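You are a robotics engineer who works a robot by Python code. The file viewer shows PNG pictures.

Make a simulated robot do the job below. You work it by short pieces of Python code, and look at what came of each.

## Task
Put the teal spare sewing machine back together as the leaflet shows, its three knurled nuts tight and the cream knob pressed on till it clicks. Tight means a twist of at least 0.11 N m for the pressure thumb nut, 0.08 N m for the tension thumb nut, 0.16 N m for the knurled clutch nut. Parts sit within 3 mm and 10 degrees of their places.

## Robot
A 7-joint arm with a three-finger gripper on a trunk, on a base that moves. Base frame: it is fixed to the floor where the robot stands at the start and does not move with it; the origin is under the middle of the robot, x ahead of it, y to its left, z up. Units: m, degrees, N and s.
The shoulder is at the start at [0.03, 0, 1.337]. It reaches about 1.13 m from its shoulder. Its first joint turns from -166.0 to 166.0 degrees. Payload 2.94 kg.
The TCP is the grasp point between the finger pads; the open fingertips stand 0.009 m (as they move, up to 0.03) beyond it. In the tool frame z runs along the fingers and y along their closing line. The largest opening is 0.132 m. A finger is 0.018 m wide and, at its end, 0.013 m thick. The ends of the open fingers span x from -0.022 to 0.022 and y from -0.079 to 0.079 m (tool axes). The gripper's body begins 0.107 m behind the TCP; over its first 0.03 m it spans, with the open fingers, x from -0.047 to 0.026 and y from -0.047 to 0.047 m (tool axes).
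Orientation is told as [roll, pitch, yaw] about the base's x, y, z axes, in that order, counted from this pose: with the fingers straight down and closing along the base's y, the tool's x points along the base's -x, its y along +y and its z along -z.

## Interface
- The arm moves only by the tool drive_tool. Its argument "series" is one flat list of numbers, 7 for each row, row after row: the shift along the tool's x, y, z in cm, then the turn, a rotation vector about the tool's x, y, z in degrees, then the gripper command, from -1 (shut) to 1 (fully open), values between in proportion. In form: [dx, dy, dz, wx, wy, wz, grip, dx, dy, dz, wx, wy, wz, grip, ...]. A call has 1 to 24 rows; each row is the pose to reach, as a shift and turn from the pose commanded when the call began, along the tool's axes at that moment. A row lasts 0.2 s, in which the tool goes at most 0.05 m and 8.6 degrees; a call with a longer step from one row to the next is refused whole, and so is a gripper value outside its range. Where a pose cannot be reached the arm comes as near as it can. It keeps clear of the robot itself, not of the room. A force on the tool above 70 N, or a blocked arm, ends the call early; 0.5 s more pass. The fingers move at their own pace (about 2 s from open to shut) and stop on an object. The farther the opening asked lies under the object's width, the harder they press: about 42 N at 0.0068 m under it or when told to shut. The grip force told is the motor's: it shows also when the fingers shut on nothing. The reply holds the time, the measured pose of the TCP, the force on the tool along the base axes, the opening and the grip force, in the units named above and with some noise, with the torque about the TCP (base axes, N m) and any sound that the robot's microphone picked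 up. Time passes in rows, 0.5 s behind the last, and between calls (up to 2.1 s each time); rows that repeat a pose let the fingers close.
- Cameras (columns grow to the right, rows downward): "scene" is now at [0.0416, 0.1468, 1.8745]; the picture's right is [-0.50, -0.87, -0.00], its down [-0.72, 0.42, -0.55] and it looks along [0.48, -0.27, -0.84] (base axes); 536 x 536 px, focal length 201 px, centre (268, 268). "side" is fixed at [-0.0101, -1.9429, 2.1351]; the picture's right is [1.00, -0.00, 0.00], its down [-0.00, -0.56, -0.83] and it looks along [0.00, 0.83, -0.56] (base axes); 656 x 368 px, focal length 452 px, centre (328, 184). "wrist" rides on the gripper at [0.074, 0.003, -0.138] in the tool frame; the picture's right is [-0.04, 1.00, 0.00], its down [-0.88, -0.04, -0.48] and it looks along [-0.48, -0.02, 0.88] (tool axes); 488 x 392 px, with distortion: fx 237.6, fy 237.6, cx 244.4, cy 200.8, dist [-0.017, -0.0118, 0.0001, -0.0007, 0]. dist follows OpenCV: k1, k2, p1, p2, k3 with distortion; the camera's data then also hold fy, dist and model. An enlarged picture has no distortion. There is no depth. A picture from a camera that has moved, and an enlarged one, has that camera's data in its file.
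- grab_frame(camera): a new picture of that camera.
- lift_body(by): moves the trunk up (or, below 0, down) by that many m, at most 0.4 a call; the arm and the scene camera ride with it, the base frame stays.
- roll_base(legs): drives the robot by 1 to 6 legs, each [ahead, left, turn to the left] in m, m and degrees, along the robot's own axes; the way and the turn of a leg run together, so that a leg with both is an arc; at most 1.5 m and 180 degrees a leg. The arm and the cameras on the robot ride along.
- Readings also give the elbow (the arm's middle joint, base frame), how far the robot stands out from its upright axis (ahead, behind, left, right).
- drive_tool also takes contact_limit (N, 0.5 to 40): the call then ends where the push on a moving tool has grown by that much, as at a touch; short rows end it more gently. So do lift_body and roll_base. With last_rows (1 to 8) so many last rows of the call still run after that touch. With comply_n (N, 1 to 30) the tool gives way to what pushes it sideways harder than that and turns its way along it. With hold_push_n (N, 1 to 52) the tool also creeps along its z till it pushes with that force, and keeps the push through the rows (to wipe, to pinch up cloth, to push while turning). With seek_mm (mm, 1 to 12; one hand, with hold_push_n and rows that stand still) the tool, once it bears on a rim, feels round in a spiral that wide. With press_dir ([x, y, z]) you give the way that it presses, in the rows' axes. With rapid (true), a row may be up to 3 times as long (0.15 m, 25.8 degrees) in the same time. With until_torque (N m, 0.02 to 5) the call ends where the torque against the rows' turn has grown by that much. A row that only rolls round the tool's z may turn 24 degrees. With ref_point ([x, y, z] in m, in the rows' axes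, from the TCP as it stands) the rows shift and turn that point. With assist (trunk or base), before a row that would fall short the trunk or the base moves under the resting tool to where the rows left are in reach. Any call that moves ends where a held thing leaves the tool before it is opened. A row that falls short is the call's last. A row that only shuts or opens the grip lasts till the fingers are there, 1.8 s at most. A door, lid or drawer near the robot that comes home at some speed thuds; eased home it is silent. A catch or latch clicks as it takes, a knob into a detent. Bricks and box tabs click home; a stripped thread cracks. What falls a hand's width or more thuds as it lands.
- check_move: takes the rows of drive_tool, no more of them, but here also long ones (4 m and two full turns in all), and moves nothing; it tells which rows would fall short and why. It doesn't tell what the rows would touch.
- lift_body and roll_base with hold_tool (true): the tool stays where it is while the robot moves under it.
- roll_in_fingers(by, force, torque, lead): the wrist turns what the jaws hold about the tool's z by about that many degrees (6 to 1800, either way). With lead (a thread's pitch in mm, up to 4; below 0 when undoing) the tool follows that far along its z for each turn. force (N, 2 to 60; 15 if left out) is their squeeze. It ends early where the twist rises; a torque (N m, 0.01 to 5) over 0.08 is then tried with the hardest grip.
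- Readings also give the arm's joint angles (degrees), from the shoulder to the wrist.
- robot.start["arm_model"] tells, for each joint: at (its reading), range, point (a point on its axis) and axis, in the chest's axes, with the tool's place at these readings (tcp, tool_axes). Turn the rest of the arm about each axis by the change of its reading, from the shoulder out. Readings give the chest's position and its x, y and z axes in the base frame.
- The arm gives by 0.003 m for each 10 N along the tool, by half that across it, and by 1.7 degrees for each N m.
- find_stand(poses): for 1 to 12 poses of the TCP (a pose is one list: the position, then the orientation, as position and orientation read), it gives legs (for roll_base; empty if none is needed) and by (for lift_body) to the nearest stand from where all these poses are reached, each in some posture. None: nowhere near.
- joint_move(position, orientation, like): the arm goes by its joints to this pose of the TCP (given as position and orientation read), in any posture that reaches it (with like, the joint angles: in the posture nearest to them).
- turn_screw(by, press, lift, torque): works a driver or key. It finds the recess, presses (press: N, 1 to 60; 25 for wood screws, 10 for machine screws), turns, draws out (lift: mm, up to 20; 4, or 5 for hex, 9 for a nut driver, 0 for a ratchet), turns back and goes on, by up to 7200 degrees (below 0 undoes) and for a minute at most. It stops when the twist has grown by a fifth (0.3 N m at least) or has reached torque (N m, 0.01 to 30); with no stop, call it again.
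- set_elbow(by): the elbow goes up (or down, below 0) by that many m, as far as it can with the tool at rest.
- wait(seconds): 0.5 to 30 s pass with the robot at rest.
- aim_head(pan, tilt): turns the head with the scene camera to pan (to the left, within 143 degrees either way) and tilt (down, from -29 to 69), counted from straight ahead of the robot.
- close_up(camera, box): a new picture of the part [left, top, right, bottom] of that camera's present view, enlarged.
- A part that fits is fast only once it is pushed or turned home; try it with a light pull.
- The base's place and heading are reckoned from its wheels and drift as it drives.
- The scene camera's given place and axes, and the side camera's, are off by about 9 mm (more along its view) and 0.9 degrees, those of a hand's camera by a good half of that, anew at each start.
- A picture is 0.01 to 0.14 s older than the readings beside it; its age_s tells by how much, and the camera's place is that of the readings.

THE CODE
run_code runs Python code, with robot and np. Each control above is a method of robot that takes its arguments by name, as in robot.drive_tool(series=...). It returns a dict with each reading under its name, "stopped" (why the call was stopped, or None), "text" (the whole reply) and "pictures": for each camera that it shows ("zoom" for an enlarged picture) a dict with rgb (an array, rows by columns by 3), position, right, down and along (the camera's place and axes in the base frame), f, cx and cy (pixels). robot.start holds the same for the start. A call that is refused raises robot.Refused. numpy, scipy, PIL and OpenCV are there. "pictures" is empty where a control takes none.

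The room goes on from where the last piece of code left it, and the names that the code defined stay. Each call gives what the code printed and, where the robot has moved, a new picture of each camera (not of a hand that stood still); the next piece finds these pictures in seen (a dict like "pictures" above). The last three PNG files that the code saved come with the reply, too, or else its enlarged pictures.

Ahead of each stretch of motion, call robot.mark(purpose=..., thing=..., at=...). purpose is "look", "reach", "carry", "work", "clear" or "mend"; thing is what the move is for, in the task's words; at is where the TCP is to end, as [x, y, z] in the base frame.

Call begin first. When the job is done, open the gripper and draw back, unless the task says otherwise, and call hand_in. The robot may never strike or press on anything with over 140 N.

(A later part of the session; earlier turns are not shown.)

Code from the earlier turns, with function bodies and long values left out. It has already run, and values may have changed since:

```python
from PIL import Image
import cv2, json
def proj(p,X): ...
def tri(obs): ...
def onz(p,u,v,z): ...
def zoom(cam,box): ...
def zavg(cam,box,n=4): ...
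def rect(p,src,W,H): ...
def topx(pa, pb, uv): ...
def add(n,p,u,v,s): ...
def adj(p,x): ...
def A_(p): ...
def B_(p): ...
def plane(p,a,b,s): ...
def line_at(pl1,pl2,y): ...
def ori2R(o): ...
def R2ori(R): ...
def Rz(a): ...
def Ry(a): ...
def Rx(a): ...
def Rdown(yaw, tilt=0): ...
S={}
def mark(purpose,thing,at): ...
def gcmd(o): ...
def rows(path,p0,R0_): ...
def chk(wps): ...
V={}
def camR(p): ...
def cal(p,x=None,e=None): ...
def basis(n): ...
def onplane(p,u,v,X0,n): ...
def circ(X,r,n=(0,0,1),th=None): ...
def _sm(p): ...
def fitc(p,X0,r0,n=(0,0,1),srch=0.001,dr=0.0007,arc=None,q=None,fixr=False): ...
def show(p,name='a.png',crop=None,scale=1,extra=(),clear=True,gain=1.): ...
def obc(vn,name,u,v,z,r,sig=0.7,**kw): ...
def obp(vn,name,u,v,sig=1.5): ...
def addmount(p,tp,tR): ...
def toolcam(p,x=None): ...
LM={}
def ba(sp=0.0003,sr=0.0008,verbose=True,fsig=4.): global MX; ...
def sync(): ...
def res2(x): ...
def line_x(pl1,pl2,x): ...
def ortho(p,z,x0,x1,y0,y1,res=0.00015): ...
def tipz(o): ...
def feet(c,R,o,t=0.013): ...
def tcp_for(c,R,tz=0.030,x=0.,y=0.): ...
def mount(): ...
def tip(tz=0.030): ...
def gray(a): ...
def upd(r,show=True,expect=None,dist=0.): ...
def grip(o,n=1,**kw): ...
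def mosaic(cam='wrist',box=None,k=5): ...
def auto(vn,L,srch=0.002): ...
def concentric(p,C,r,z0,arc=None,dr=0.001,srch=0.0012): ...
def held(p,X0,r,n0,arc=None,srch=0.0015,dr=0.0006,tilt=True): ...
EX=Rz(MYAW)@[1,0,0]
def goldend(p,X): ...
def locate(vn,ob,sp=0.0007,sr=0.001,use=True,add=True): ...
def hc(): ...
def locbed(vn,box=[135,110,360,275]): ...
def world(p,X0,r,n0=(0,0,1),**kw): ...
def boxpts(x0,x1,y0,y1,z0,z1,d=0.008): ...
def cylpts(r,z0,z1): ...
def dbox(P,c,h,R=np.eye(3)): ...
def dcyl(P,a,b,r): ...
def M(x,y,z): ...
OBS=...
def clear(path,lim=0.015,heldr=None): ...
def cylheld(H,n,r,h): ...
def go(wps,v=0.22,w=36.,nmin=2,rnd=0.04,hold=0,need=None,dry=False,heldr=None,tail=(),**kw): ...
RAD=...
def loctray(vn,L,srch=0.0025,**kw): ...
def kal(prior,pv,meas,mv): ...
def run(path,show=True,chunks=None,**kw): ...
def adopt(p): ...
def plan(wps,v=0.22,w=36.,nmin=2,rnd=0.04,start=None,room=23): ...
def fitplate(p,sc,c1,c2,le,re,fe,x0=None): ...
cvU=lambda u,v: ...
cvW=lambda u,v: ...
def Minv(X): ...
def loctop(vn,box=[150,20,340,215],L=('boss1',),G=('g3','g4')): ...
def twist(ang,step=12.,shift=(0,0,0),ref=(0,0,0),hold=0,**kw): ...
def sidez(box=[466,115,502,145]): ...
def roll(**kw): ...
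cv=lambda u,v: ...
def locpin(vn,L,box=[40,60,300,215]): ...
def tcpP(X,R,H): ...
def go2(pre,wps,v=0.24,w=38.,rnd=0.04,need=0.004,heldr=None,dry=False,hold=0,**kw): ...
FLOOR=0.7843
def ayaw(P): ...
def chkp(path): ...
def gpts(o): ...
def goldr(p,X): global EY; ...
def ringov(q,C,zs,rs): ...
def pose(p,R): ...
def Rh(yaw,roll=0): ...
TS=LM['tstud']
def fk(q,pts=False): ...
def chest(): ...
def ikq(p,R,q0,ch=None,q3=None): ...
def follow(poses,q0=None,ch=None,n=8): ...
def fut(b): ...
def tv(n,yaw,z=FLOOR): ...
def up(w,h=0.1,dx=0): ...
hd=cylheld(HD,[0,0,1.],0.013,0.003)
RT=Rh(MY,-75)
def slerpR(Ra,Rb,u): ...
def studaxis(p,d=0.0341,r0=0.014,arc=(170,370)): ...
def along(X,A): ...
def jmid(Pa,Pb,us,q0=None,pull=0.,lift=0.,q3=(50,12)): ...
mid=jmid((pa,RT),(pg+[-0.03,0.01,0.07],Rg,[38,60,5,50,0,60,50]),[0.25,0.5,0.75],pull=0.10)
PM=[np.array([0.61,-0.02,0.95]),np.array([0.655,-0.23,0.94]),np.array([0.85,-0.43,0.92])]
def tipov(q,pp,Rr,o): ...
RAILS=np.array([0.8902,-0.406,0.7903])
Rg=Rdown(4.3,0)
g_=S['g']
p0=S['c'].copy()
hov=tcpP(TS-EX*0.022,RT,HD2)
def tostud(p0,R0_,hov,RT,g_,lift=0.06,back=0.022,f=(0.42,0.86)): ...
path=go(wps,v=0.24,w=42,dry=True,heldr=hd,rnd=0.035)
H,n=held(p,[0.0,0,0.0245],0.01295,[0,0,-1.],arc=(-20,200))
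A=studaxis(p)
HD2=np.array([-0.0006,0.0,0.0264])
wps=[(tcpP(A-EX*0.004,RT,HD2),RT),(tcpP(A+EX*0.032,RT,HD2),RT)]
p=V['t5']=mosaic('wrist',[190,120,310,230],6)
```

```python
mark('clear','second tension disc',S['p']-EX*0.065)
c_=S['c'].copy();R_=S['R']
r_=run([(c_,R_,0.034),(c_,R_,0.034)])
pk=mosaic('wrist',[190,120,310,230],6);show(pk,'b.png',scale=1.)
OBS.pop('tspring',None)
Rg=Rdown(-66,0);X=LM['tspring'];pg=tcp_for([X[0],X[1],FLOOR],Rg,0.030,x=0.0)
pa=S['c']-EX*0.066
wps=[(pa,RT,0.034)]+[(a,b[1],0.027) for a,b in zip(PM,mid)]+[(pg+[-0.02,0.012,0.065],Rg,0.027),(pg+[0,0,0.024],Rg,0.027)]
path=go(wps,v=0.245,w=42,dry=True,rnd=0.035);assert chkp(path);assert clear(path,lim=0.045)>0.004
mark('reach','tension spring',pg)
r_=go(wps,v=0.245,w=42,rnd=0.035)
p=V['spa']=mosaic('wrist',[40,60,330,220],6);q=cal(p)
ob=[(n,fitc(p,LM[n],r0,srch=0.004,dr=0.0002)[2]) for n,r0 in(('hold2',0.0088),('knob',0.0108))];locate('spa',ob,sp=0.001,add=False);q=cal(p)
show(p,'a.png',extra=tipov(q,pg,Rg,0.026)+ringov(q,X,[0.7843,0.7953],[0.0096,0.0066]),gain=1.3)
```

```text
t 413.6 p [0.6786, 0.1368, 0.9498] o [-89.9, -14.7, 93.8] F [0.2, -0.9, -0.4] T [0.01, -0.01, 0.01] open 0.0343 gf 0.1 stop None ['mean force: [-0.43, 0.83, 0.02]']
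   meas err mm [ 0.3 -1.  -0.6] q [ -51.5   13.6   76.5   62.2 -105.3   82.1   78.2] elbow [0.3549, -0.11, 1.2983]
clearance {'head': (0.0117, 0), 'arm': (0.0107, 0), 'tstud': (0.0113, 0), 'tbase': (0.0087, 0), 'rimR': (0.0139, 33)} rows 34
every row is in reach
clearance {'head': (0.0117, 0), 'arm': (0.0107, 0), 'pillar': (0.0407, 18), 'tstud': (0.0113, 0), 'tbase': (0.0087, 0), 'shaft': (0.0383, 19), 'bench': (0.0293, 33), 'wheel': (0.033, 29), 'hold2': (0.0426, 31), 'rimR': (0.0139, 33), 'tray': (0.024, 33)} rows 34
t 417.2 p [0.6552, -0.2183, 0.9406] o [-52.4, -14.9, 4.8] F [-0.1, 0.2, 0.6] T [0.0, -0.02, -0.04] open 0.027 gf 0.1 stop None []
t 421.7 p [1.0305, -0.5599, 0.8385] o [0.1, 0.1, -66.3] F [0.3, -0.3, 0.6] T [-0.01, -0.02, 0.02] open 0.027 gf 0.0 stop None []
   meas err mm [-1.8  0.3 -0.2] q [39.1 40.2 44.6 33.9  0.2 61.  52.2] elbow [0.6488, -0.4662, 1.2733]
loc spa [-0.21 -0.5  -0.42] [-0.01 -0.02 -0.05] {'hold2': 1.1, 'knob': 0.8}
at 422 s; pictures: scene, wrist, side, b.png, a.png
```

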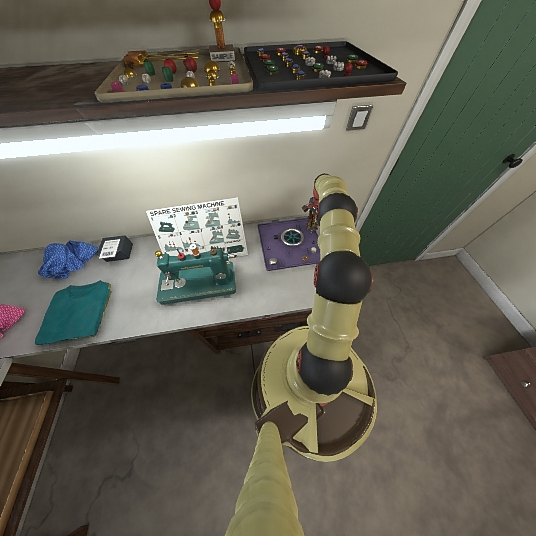

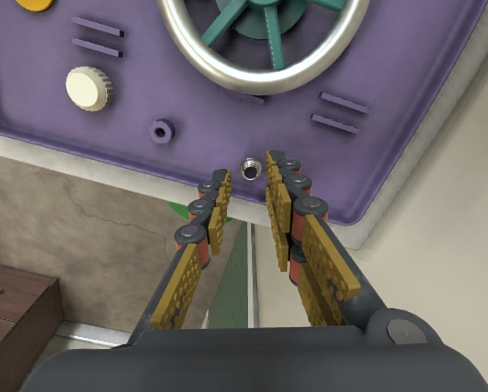

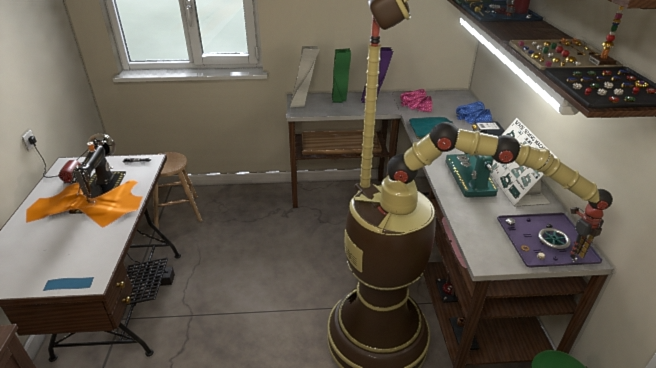

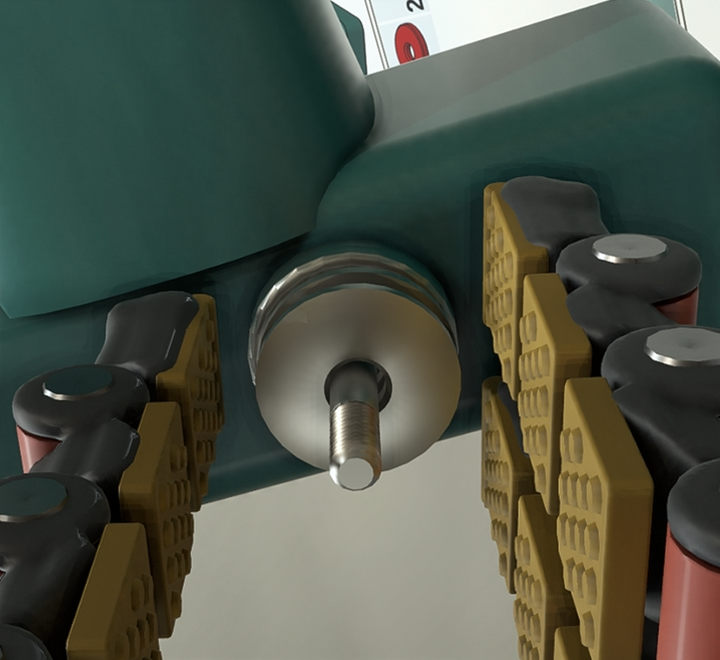

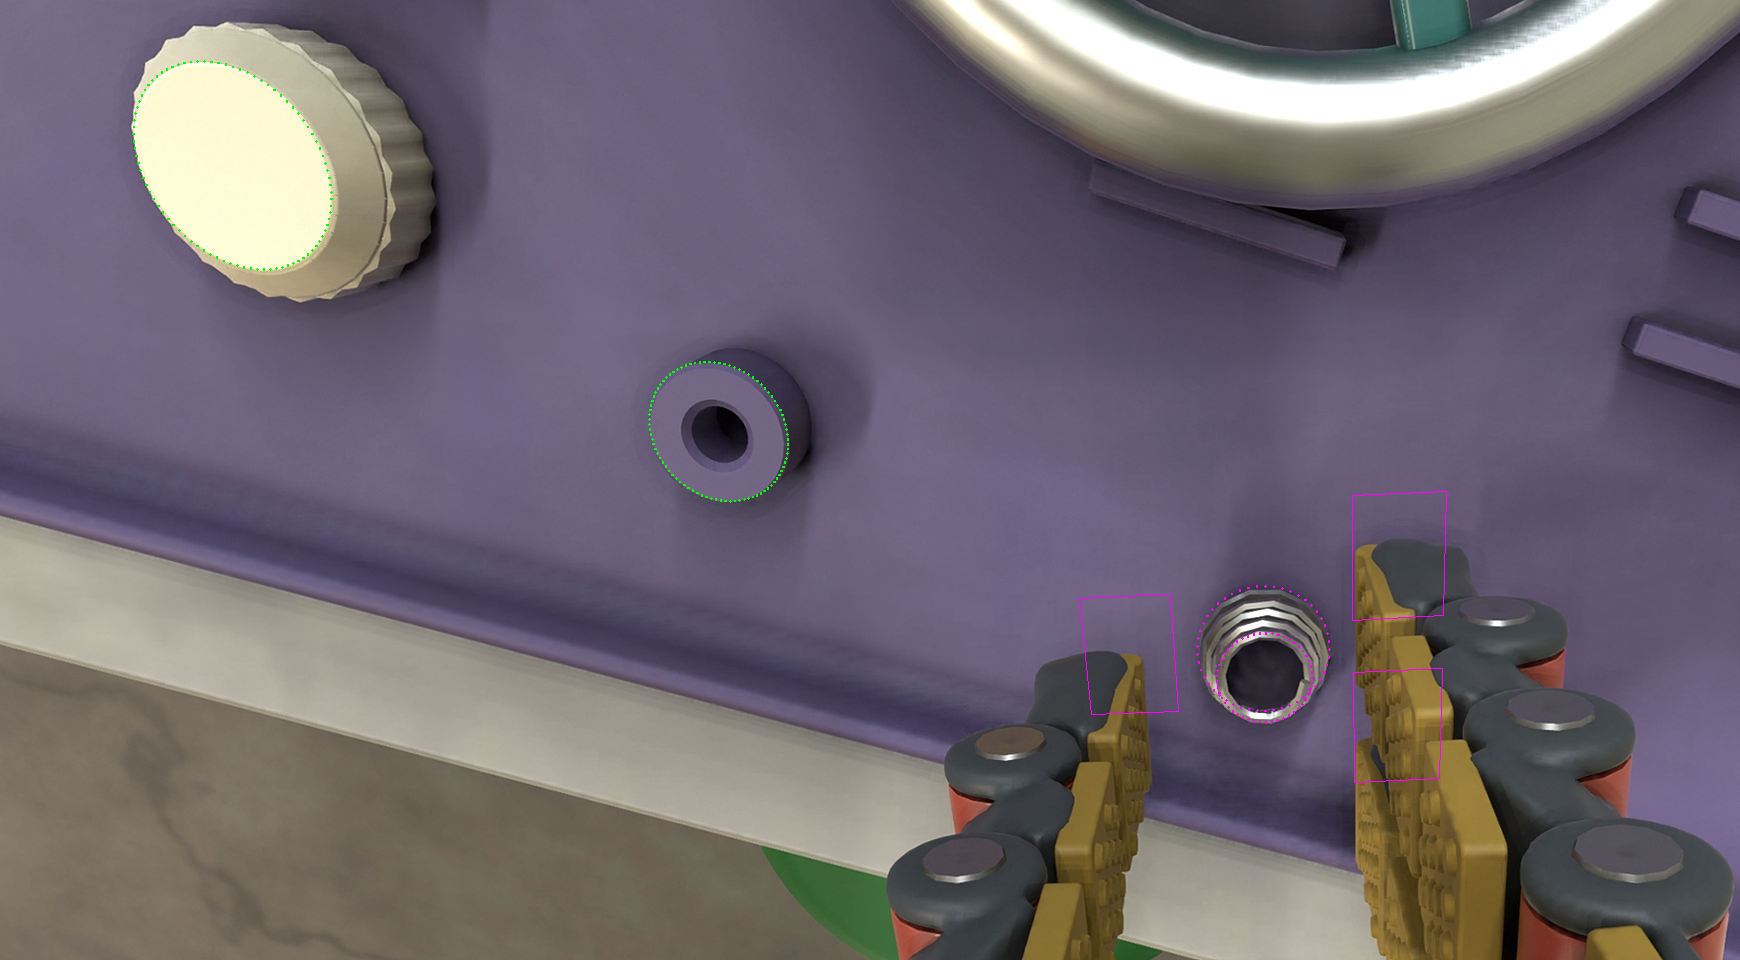

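```python
r_=go([(pg+[0,0,0.013],Rg,0.026),(pg+[0,0,0.0015],Rg,0.026)],v=0.035,rnd=0.004)
p=V['spb']=mosaic('wrist',[130,100,300,220],6)
ob=[(n,fitc(p,LM[n],r0,srch=0.003,dr=0.0002)[2]) for n,r0 in(('hold2',0.0088),)];locate('spb',ob,add=False)
Hh=S['R'].T@(np.r_[X[:2],FLOOR]-S['p']);print('spring foot in tool',Hh*1000)
assert abs(Hh[1])<0.002 and abs(Hh[0])<0.002
sh=[float(np.clip((Hh[0]-0.0001)*100,-0.2,0.2)),float(Hh[1]*100),0,0,0,0]
r_=robot.drive_tool(series=(sh+[gcmd(0.026)])*4+(sh+[gcmd(0.0148)])*2,hold_push_n=4);S['g']=0.0148;upd(r_)
p=V['spc']=mosaic('wrist',[210,150,290,215],6);tq=toolcam(p)
show(p,'a.png',scale=2.5,extra=[proj(tq,circ([0,0,z],r0,th=np.linspace(0,6.28,50))) for z,r0 in((0.030,0.0094),(0.019,0.0066))])
```

```text
t 423.4 p [1.0319, -0.5591, 0.8158] o [0.0, 0.1, -65.9] F [0.2, -0.5, 0.6] T [0.01, 0.01, 0.01] open 0.0258 gf 0.0 stop None []
   meas err mm [ 0.   0.1 -0.1] q [39.  42.  46.6 30.3  0.2 60.9 51.8] elbow [0.6546, -0.4697, 1.2505]
loc spb [ 0.27 -0.36  0.05] [-0. -0.  0.] {'hold2': 0.0}
spring foot in tool [ 0.3305 -0.1648 31.4464]
t 425.5 p [1.0334, -0.5602, 0.8128] o [0.1, 0.1, -65.8] F [-0.3, 1.8, 3.5] T [-0.04, -0.01, -0.03] open 0.0182 gf 15.6 stop None ['mean force: [-0.16, 0.47, 3.31]']
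at 426 s; pictures: scene, wrist, side, a.png
```

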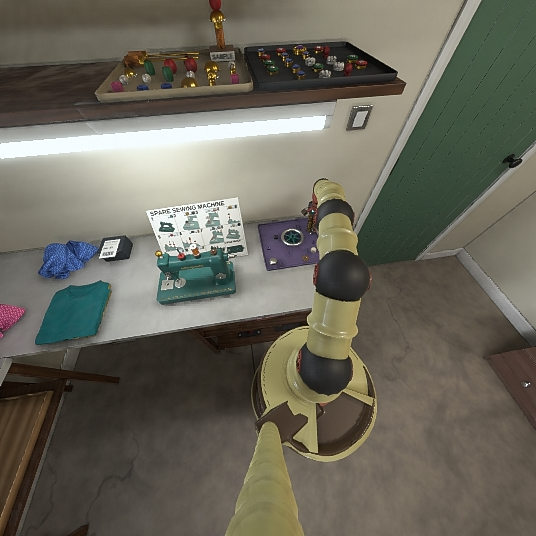

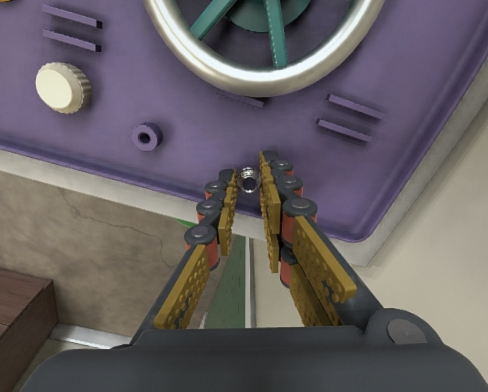

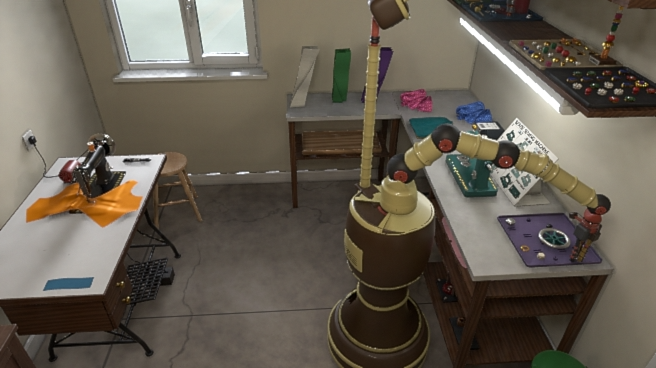

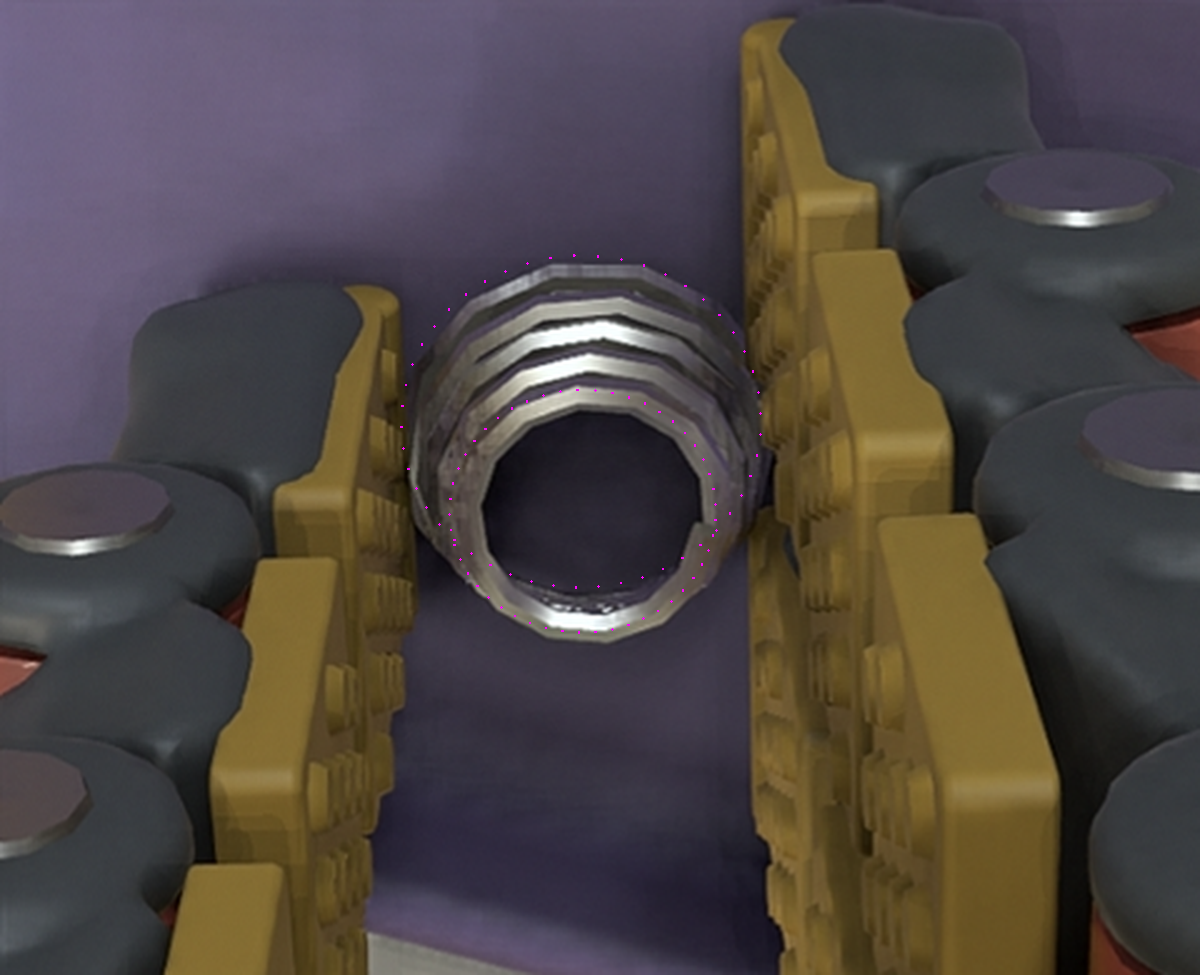

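```python
S['c']=S['p']-[0,0,0.002];S['cv']=0.001**2;g_=S['g']
mark('carry','tension spring',TS)
r_=go([(S['p']+[0,0,0.020],Rg,g_)],v=0.03)
p2=V['spd']=mosaic('wrist',[210,150,290,215],6);tq=toolcam(p2)
def shift(pa_,pb_,box):
    a=cv2.cvtColor(pa_['rgb'],cv2.COLOR_RGB2GRAY).astype(np.float32);b=cv2.cvtColor(pb_['rgb'],cv2.COLOR_RGB2GRAY).astype(np.float32)
    x0,y0,x1,y1=box;t=a[y0:y1,x0:x1];m=cv2.matchTemplate(b[y0-12:y1+12,x0-12:x1+12],t,cv2.TM_CCOEFF_NORMED);j,i=np.unravel_index(m.argmax(),m.shape)
    f=lambda v:(v[0]-v[2])/(2*(v[0]-2*v[1]+v[2]))
    return np.array([i-12+f(m[j,i-1:i+2]),j-12+f(m[j-1:j+2,i])]).round(2),m.max()
print('px shift',shift(V['spc'],p2,(180,110,295,255)))
show(p2,'a.png',scale=2.5,extra=[proj(tq,circ([0,0,z],r0,th=np.linspace(0,6.28,50))) for z,r0 in((0.030,0.0094),(0.019,0.0066))])
```

```text
t 427.2 p [1.0327, -0.558, 0.8328] o [-0.1, 0.1, -66.2] F [0.4, 0.0, 0.2] T [0.03, -0.02, -0.02] open 0.0155 gf 6.0 stop None []
   meas err mm [-0.9  1.6  0.6] q [39.  40.8 46.1 31.1  0.2 62.  52.2] elbow [0.6536, -0.4667, 1.2632]
Traceback (most recent call last):
  File "code164", line 10, in <module>
    print('px shift',shift(V['spc'],p2,(180,110,295,255)))
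                     ~~~~~^^^^^^^^^^^^^^^^^^^^^^^^^^^^^^^
  File "code164", line 9, in shift
    return np.array([i-12+f(m[j,i-1:i+2]),j-12+f(m[j-1:j+2,i])]).round(2),m.max()
                                               ~^^^^^^^^^^^^^^
  File "code164", line 8, in <lambda>
    f=lambda v:(v[0]-v[2])/(2*(v[0]-2*v[1]+v[2]))
                ~^^^
IndexError: index 0 is out of bounds for axis 0 with size 0
at 427 s; pictures: scene, wrist, side, 1853_zoom.png
```

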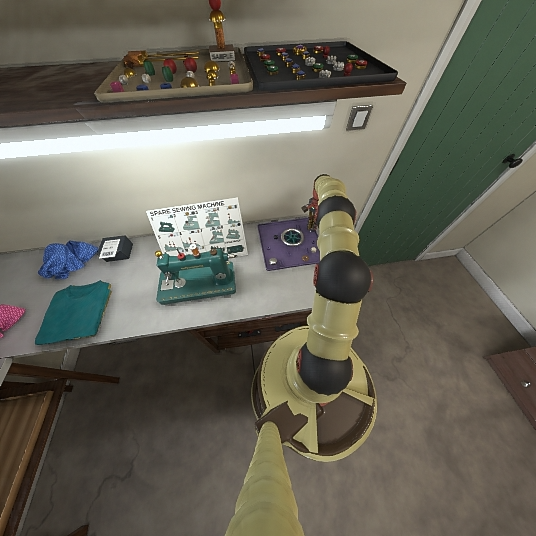

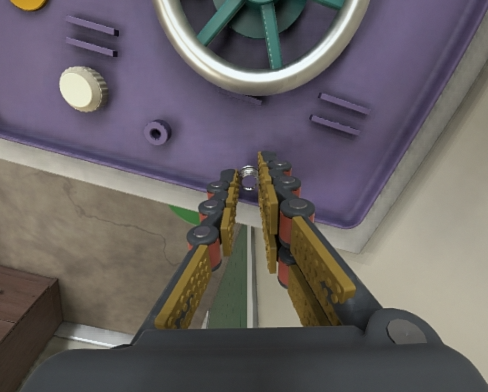

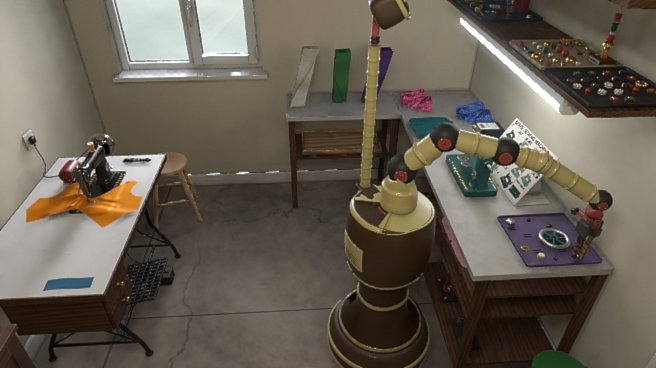

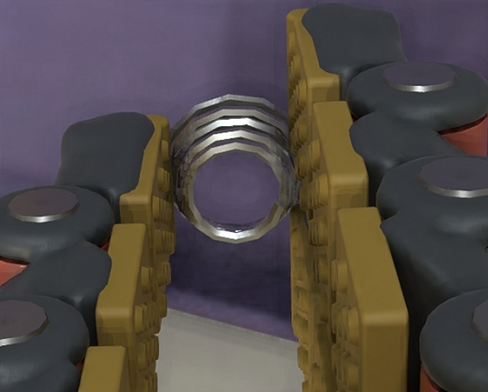

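```python
p3=V['spe']=mosaic('wrist',[210,150,290,215],6);tq=toolcam(p3)
print('px shift',shift(V['spd'],p3,(180,110,290,240)))
print(robot.grab_frame(camera='wrist')['text'][:300])
show(p3,'a.png',scale=2.5,extra=[proj(tq,circ([0,0.0004,z],r0,th=np.linspace(0,6.28,50))) for z,r0 in((0.034,0.0094),(0.023,0.0066))])
o=ortho(V['dAa'],0.7903,1.03,1.13,-0.53,-0.44,res=0.0001);Image.fromarray((o['rgb']*1.5).clip(0,255).astype(np.uint8)).save('b.png')
```

```text
px shift (array([-0., -0.]), np.float32(0.9995167))
taken
at 427 s; pictures: a.png, b.png
```

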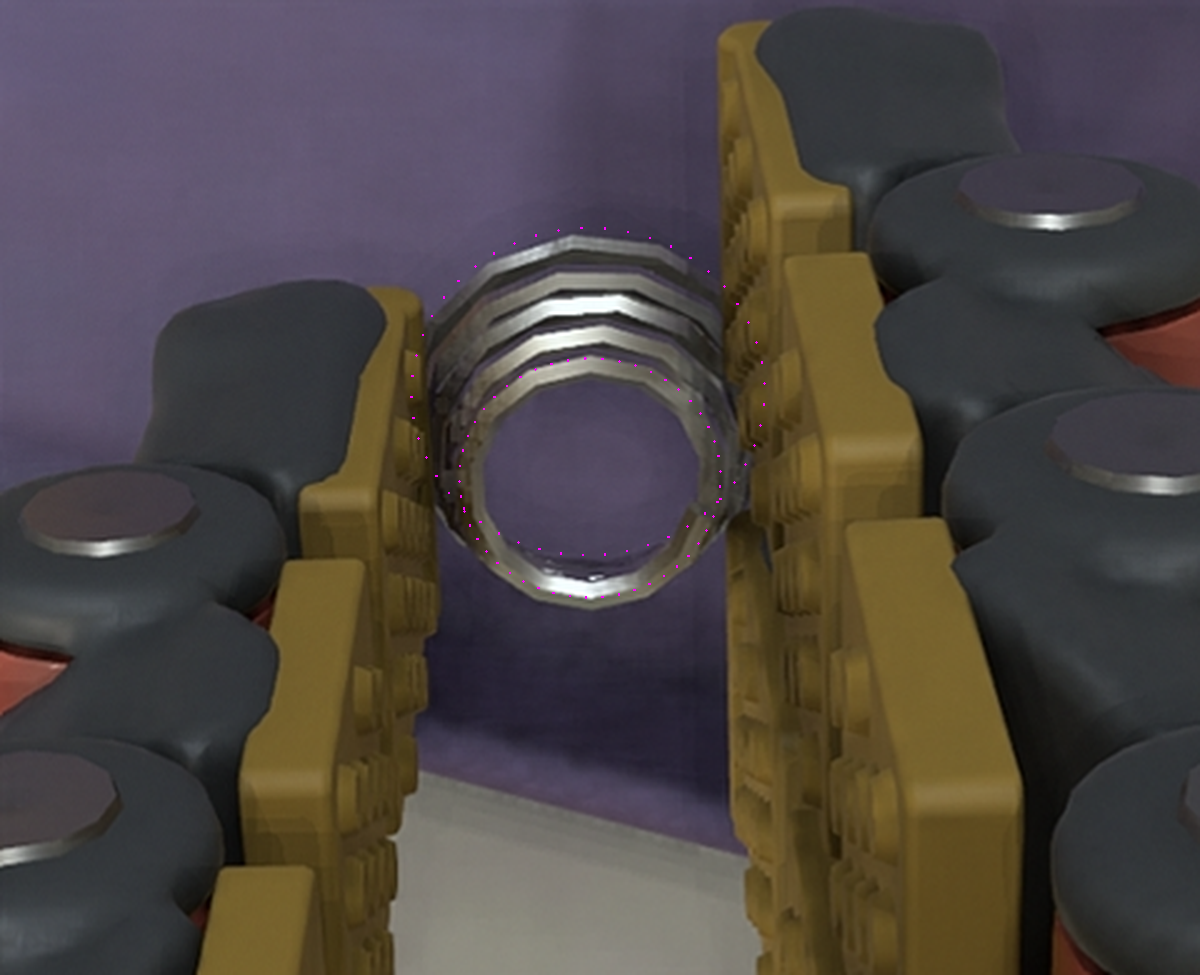

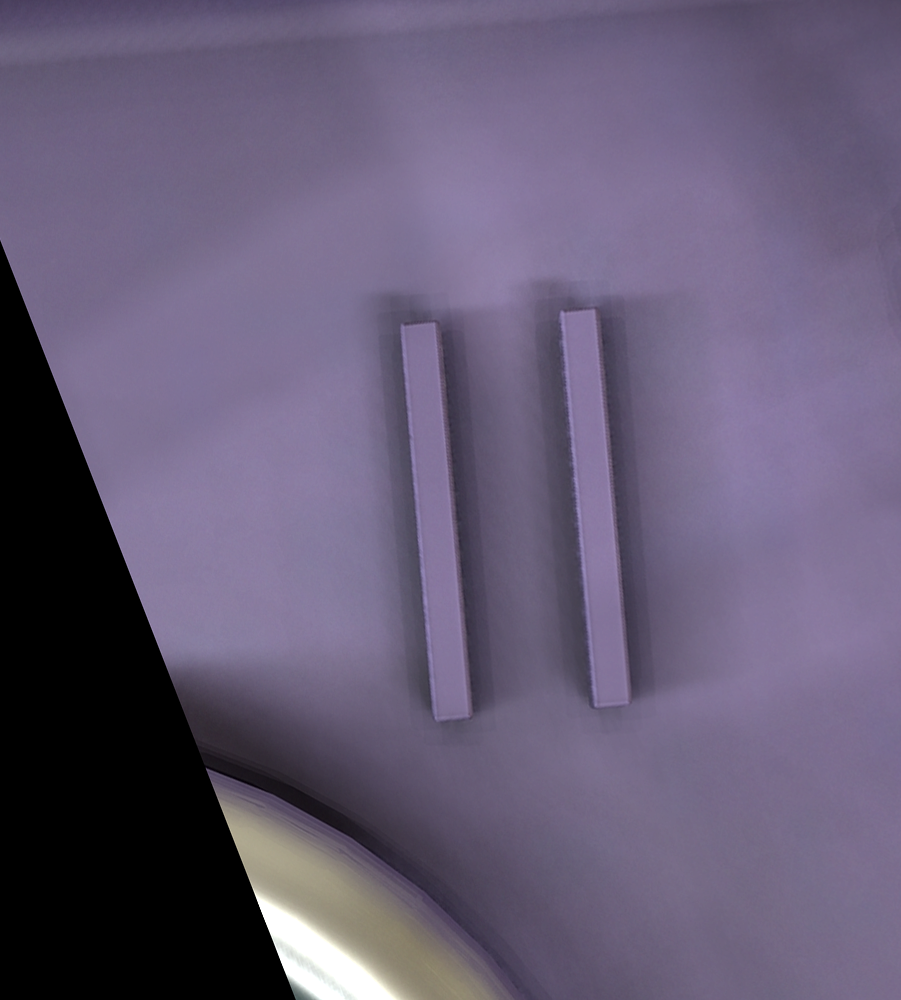

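```python
r_=robot.wait(seconds=1.2);upd(r_,True,(S['p'],S['R']),0)
p4=V['spf']=mosaic('wrist',[210,150,290,215],6)
print('px shift',shift(V['spe'],p4,(180,110,290,240)))
show(p4,'a.png',scale=2.5,extra=[proj(tq,circ([0,0.0004,z],r0,th=np.linspace(0,6.28,50))) for z,r0 in((0.034,0.0094),(0.023,0.0066))])
```

```text
t 428.4 p [1.0302, -0.5591, 0.8324] o [-0.1, 0.1, -66.2] F [-0.2, -0.1, -0.3] T [-0.02, 0.01, 0.0] open 0.0155 gf 6.1 stop None ['mean force: [-0.24, 0.29, -0.11]']
px shift (array([ 0.01, -0.  ]), np.float32(0.998613))
at 428 s; pictures: scene, wrist, side, a.png
```

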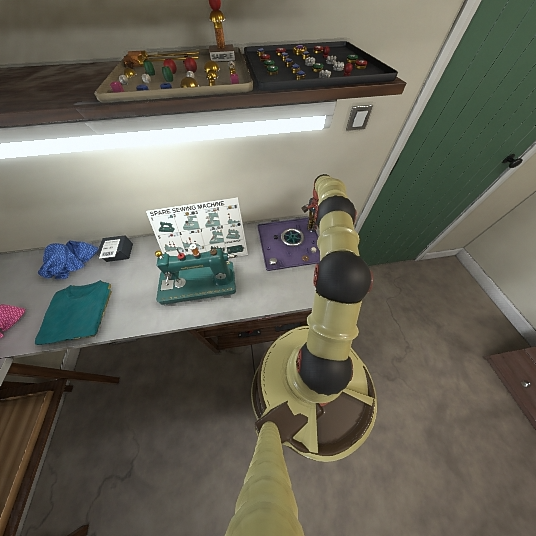

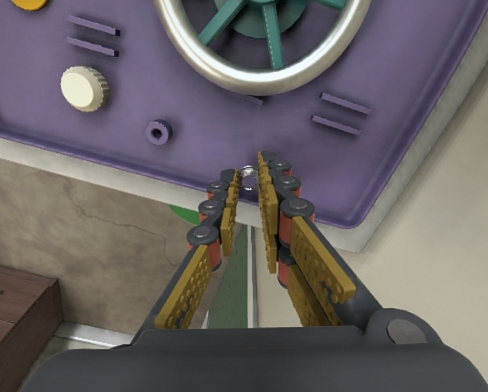

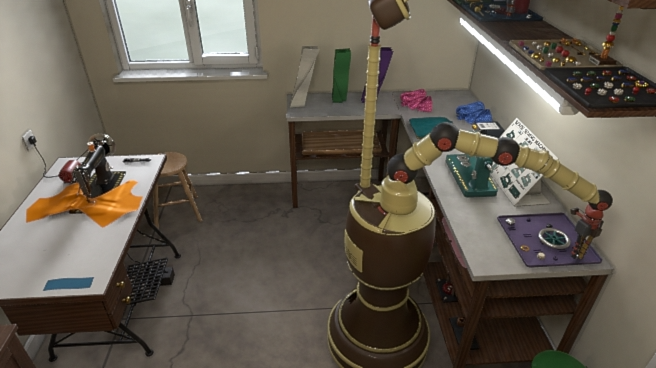

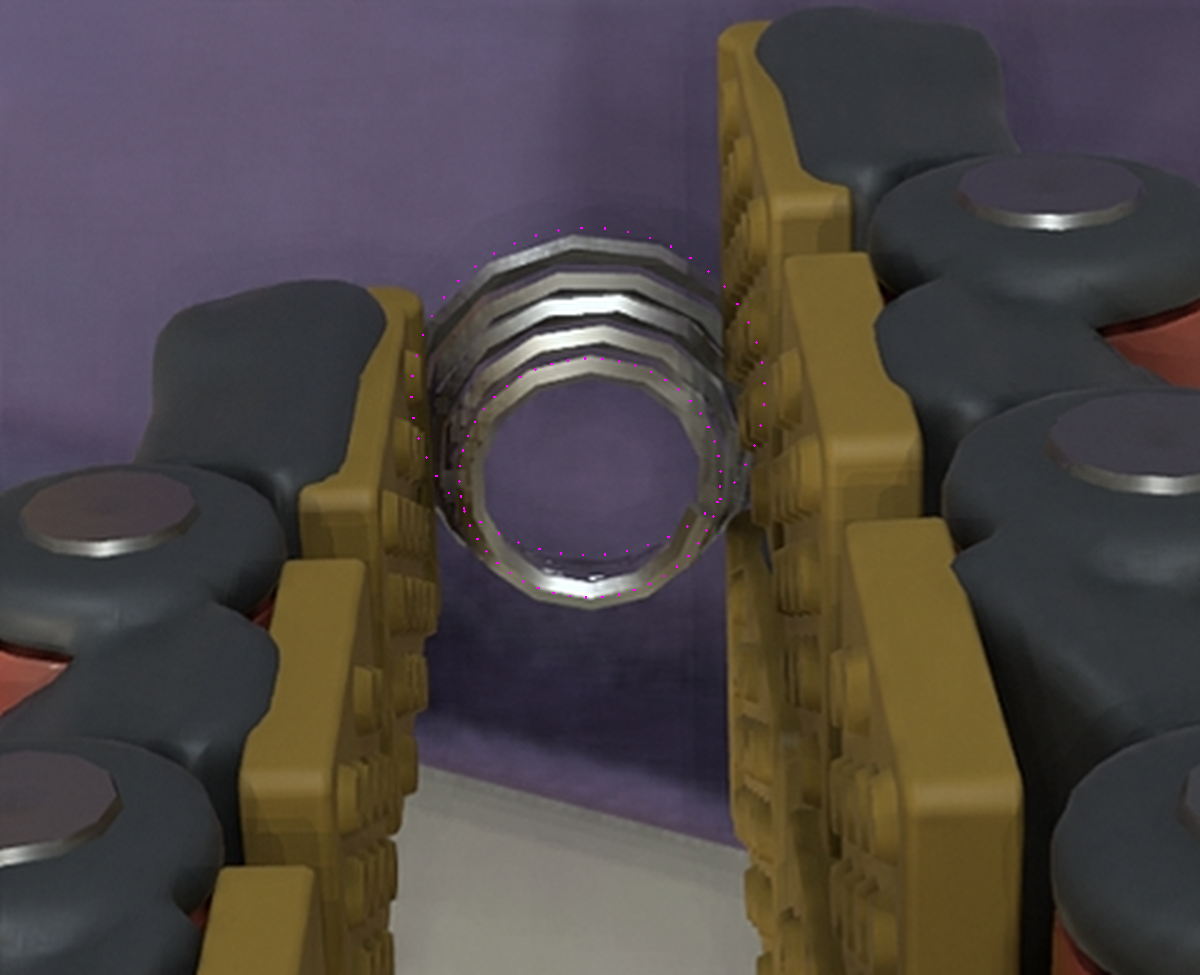

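```python
HP=np.array([-0.0002,0.0005,0.0343]);hsp=cylheld(HP,[0,0,1.],0.0096,0.011)
R4_=Rdown(4.3,0);pr=tcpP(RAILS,R4_,HP*[1,0,1])
zc=0.8045+0.0343
mark('mend','tension spring',pr-[0,0,0.008])
wps=[(np.array([0.965,-0.555,zc]),Rdown(-46,0),g_),(np.array([0.905,-0.508,zc]),Rdown(-22,0),g_),(np.r_[pr[:2]+[0,-0.012],zc-0.003],Rdown(3,0),g_),(pr+[0,0,0.005],R4_,g_)]
path=go(wps,v=0.09,w=28,dry=True,rnd=0.02,heldr=hsp);assert clear(path,lim=0.02,heldr=hsp)>0.003
r_=go(wps,v=0.09,w=28,rnd=0.02)
p=V['spg']=mosaic('wrist',[100,80,400,240],5);q=cal(p)
ob=[('hold1',fitc(p,LM['hold1'],0.0088,srch=0.003,dr=0.0002)[2]),('washer',fitc(p,LM['washer'],RAD['washer'],srch=0.003,dr=0.0002)[2])];locate('spg',ob,sp=0.001,add=False);q=cal(p)
railov=lambda q:[proj(q,RAILS+np.array([[a*0.016,b*0.0083,0] for a,b in((1,1),(1,-1),(-1,-1),(-1,1),(1,1))])@Rz(4.3).T)]
show(p,'a.png',crop=[560,300,960,680],extra=railov(q),scale=3,gain=1.3)
print(S['R'].T@(RAILS-S['p'])*1000)
```

```text
clearance {'wheel': (0.0051, 10), 'knob': (0.0088, 7), 'hold2': (0.0094, 4), 'rimR': (0.0096, 0), 'tray': (0.011, 16)} rows 17
clearance {'bench': (0.0163, 16), 'wheel': (0.0051, 10), 'knob': (0.0088, 7), 'hold2': (0.0094, 4), 'rimR': (0.0096, 0), 'tray': (0.011, 16)} rows 17
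t 432.0 p [0.8897, -0.4062, 0.8305] o [-0.2, -0.1, 4.0] F [0.1, 0.3, -0.3] T [0.02, 0.01, 0.02] open 0.0155 gf 6.0 stop None []
   meas err mm [-0.  -1.   0.1] q [27.9 10.2 65.5 58.2  0.1 45.8 -7. ] elbow [0.5556, -0.3907, 1.3568]
loc spg [0.06 1.01 0.13] [-0.01  0.    0.07] {'hold1': 0.3, 'washer': 0.2}
[-0.0781  0.0975 39.5099]
at 432 s; pictures: scene, wrist, side, a.png
```

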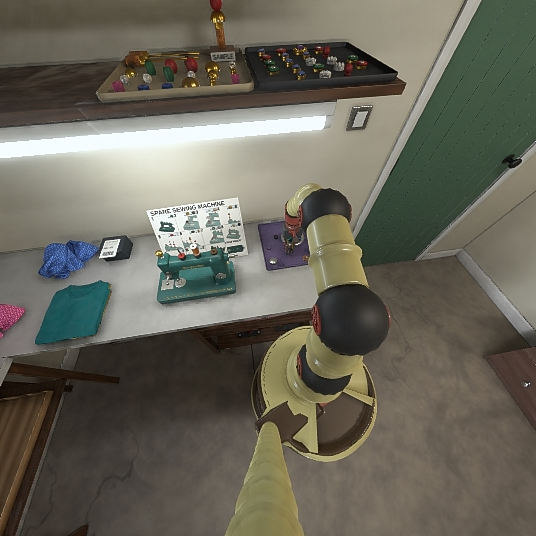

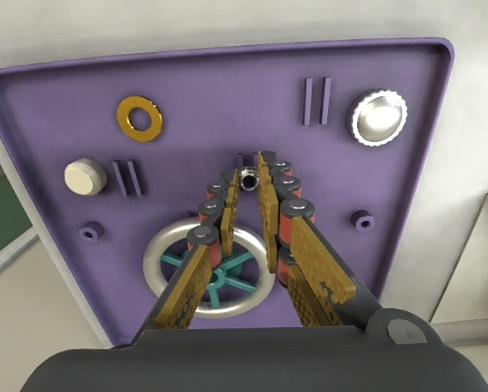

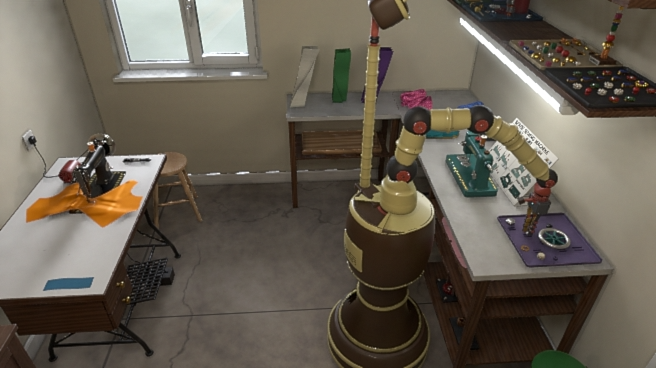

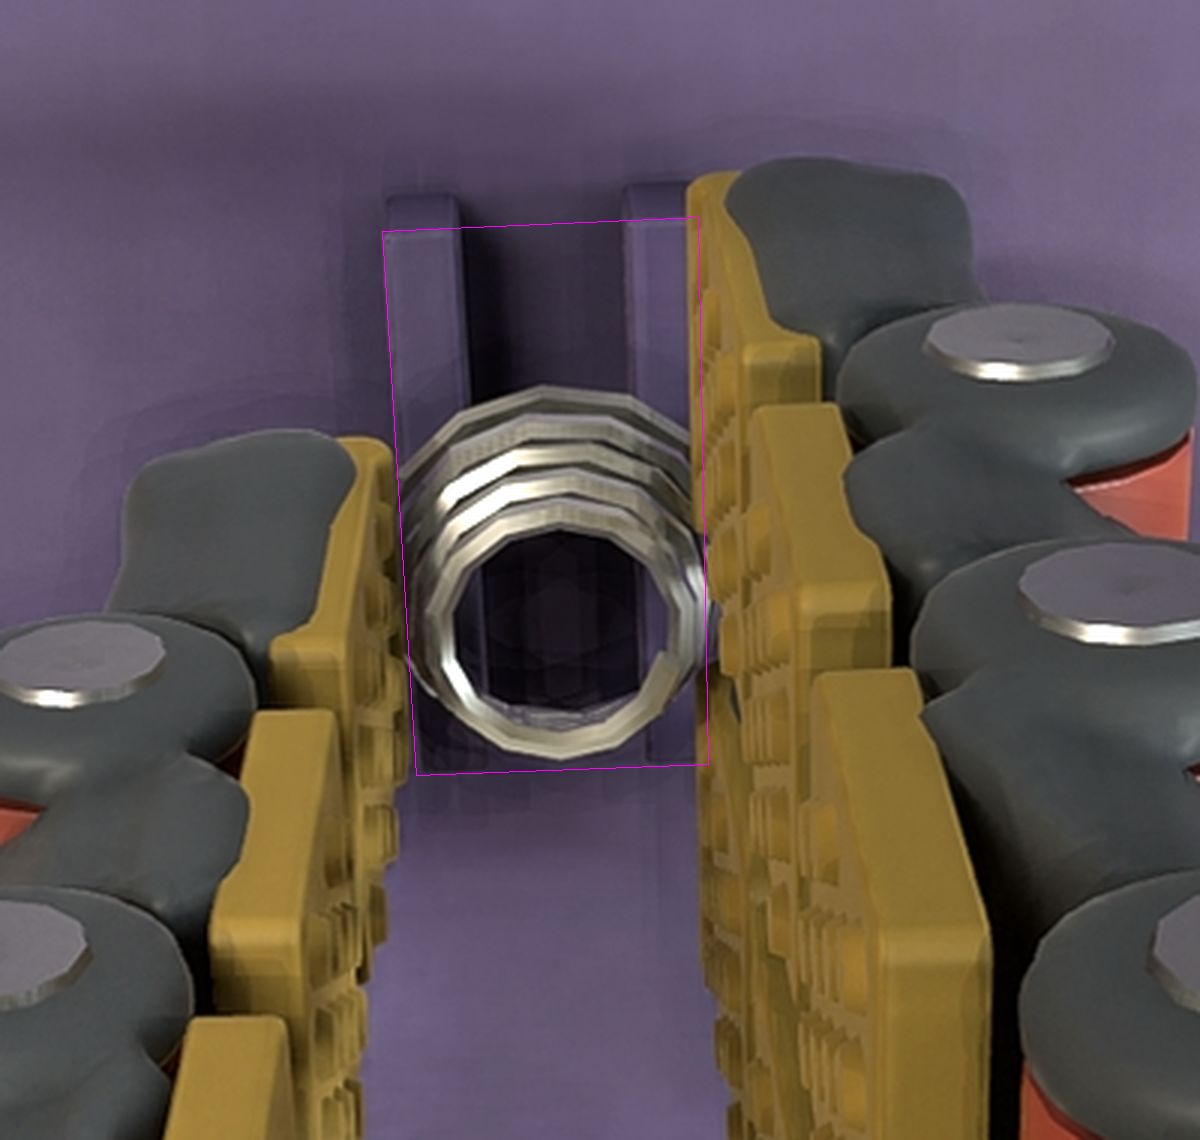

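```python
r_=go([(S['c']+[0,0,-0.008],R4_,g_)],v=0.01,contact_limit=3)
p=V['sph']=mosaic('wrist',[100,80,400,240],5)
ob=[('hold1',fitc(p,LM['hold1'],0.0088,srch=0.003,dr=0.0002)[2]),('washer',fitc(p,LM['washer'],RAD['washer'],srch=0.003,dr=0.0002)[2])];locate('sph',ob,sp=0.001,add=False)
Hr=S['R'].T@(RAILS-S['p']);print('rails in tool',Hr*1000)
assert r_['stopped'] and Hr[2]<0.0356
c_=S['c'].copy();c2=S['p']+S['R']@np.array([Hr[0],Hr[1],Hr[2]-0.0272])
r_=run([(c_,R4_,0.024),(c_,R4_,0.024),(c_*0.6+c2*0.4,R4_,0.024),(c_*0.15+c2*0.85,R4_,0.024),(c2,R4_,0.024),(c2,R4_,0.024)])
p=V['spi']=mosaic('wrist',[100,80,400,240],5)
ob=[('hold1',fitc(p,LM['hold1'],0.0088,srch=0.003,dr=0.0002)[2]),('washer',fitc(p,LM['washer'],RAD['washer'],srch=0.003,dr=0.0002)[2])];locate('spi',ob,sp=0.001,add=False)
Hr=S['R'].T@(RAILS-S['p']);print('rails in tool',Hr*1000)
show(p,'a.png',crop=[560,300,960,680],extra=railov(cal(p)),scale=3,gain=1.3)
```

```text
t 433.6 p [0.89, -0.408, 0.8224] o [0.1, 0.0, 4.6] F [0.4, 0.4, 0.5] T [0.03, 0.0, 0.0] open 0.0155 gf 6.1 stop stopped in row 6: the force on the tool changed by as much as was asked; the commanded pose now lies on the row's line, as far along as the tool got ["stopped in row 6: the force on the tool changed by as much as was asked; the commanded pose now lies on the row's line, as far along as the tool got"]
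   meas err mm [-0.7 -1.2  1.1] q [28.  10.9 65.5 57.9  0.2 45.4 -7.6] elbow [0.562, -0.3923, 1.3567]
loc sph [0.85 0.64 0.64] [-0.01  0.    0.03] {'hold1': 0.1, 'washer': 0.1}
rails in tool [-0.028   0.5741 33.2027]
t 434.9 p [0.8911, -0.4069, 0.8171] o [0.0, 0.0, 4.1] F [0.3, 0.6, 1.0] T [0.02, 0.01, 0.01] open 0.0242 gf 0.1 stop None []
   meas err mm [ 0.5 -0.9  0.2] q [28.  11.6 65.6 57.7  0.2 44.9 -7.1] elbow [0.5641, -0.3927, 1.3518]
loc spi [-0.09  0.33 -0.3 ] [ 0.02 -0.01 -0.12] {'hold1': 0.3, 'washer': 0.3}
rails in tool [ 0.2402  0.2998 27.0492]
at 435 s; pictures: scene, wrist, side, a.png
```

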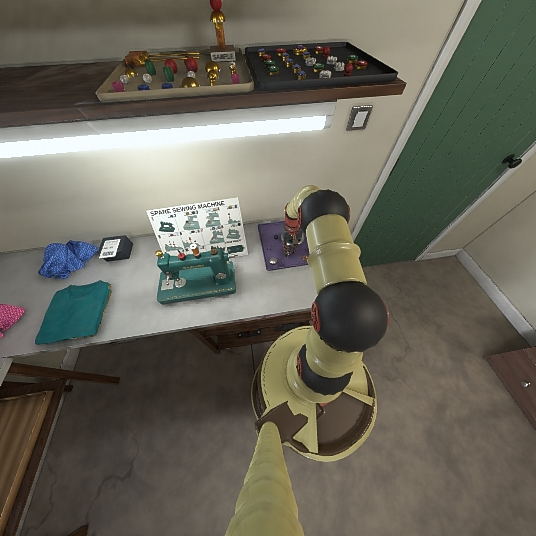

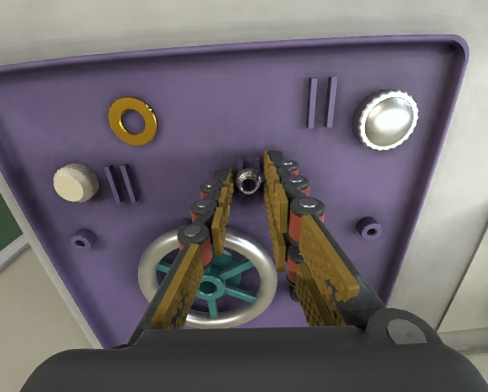

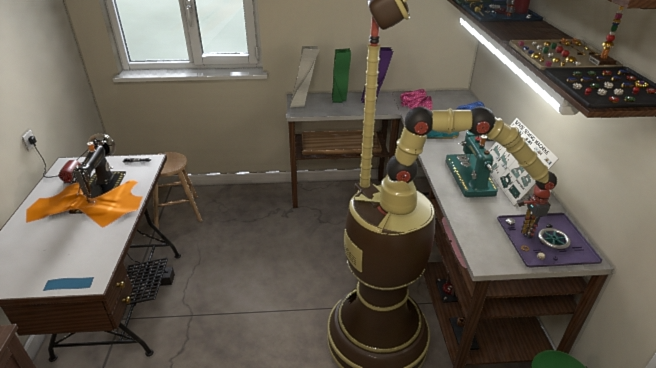

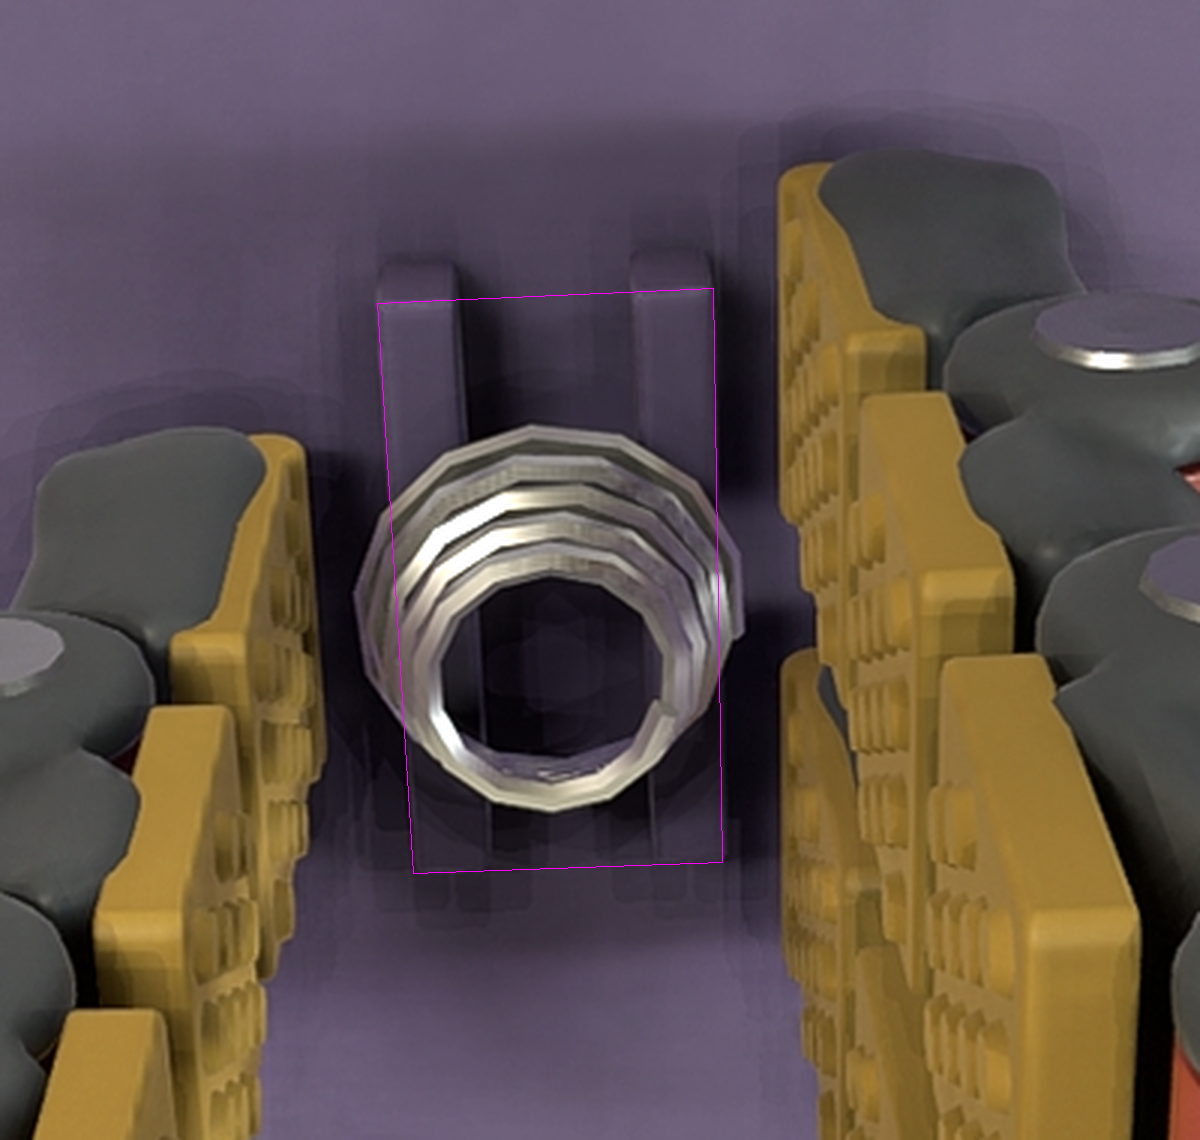

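```python
r_=grip(0.0162,1);g_=S['g']
pa_=V['spj']=mosaic('wrist',[210,150,290,215],6)
mark('carry','tension spring',TS)
r_=go([(S['c']+[0,0,0.014],R4_,g_)],v=0.03)
p4=V['spk']=mosaic('wrist',[210,150,290,215],6);tq=toolcam(p4)
try:print('px shift',shift(pa_,p4,(180,120,290,255)))
except Exception as e:print('moved')
show(p4,'a.png',scale=2.5,extra=[proj(tq,circ([0,0.0004,z],r0,th=np.linspace(0,6.28,50))) for z,r0 in((0.027,0.0094),(0.016,0.0066))])
```

```text
t 436.0 p [0.891, -0.4064, 0.8175] o [-0.3, 0.1, 4.2] F [0.4, -0.2, 2.7] T [-0.01, -0.01, 0.0] open 0.0193 gf 15.4 stop None ['mean force: [0.01, 0.22, 0.59]']
t 437.2 p [0.8903, -0.4057, 0.8319] o [-0.4, 0.2, 4.1] F [-0.9, -0.5, 0.3] T [-0.02, 0.04, 0.02] open 0.0193 gf 14.7 stop None []
   meas err mm [-1.  -0.3  0.2] q [27.8 10.5 65.  58.3 -0.4 46.2 -6.4] elbow [0.5573, -0.3942, 1.3597]
px shift (array([-1.76, -0.31]), np.float32(0.9397587))
at 437 s; pictures: scene, wrist, side, a.png
```

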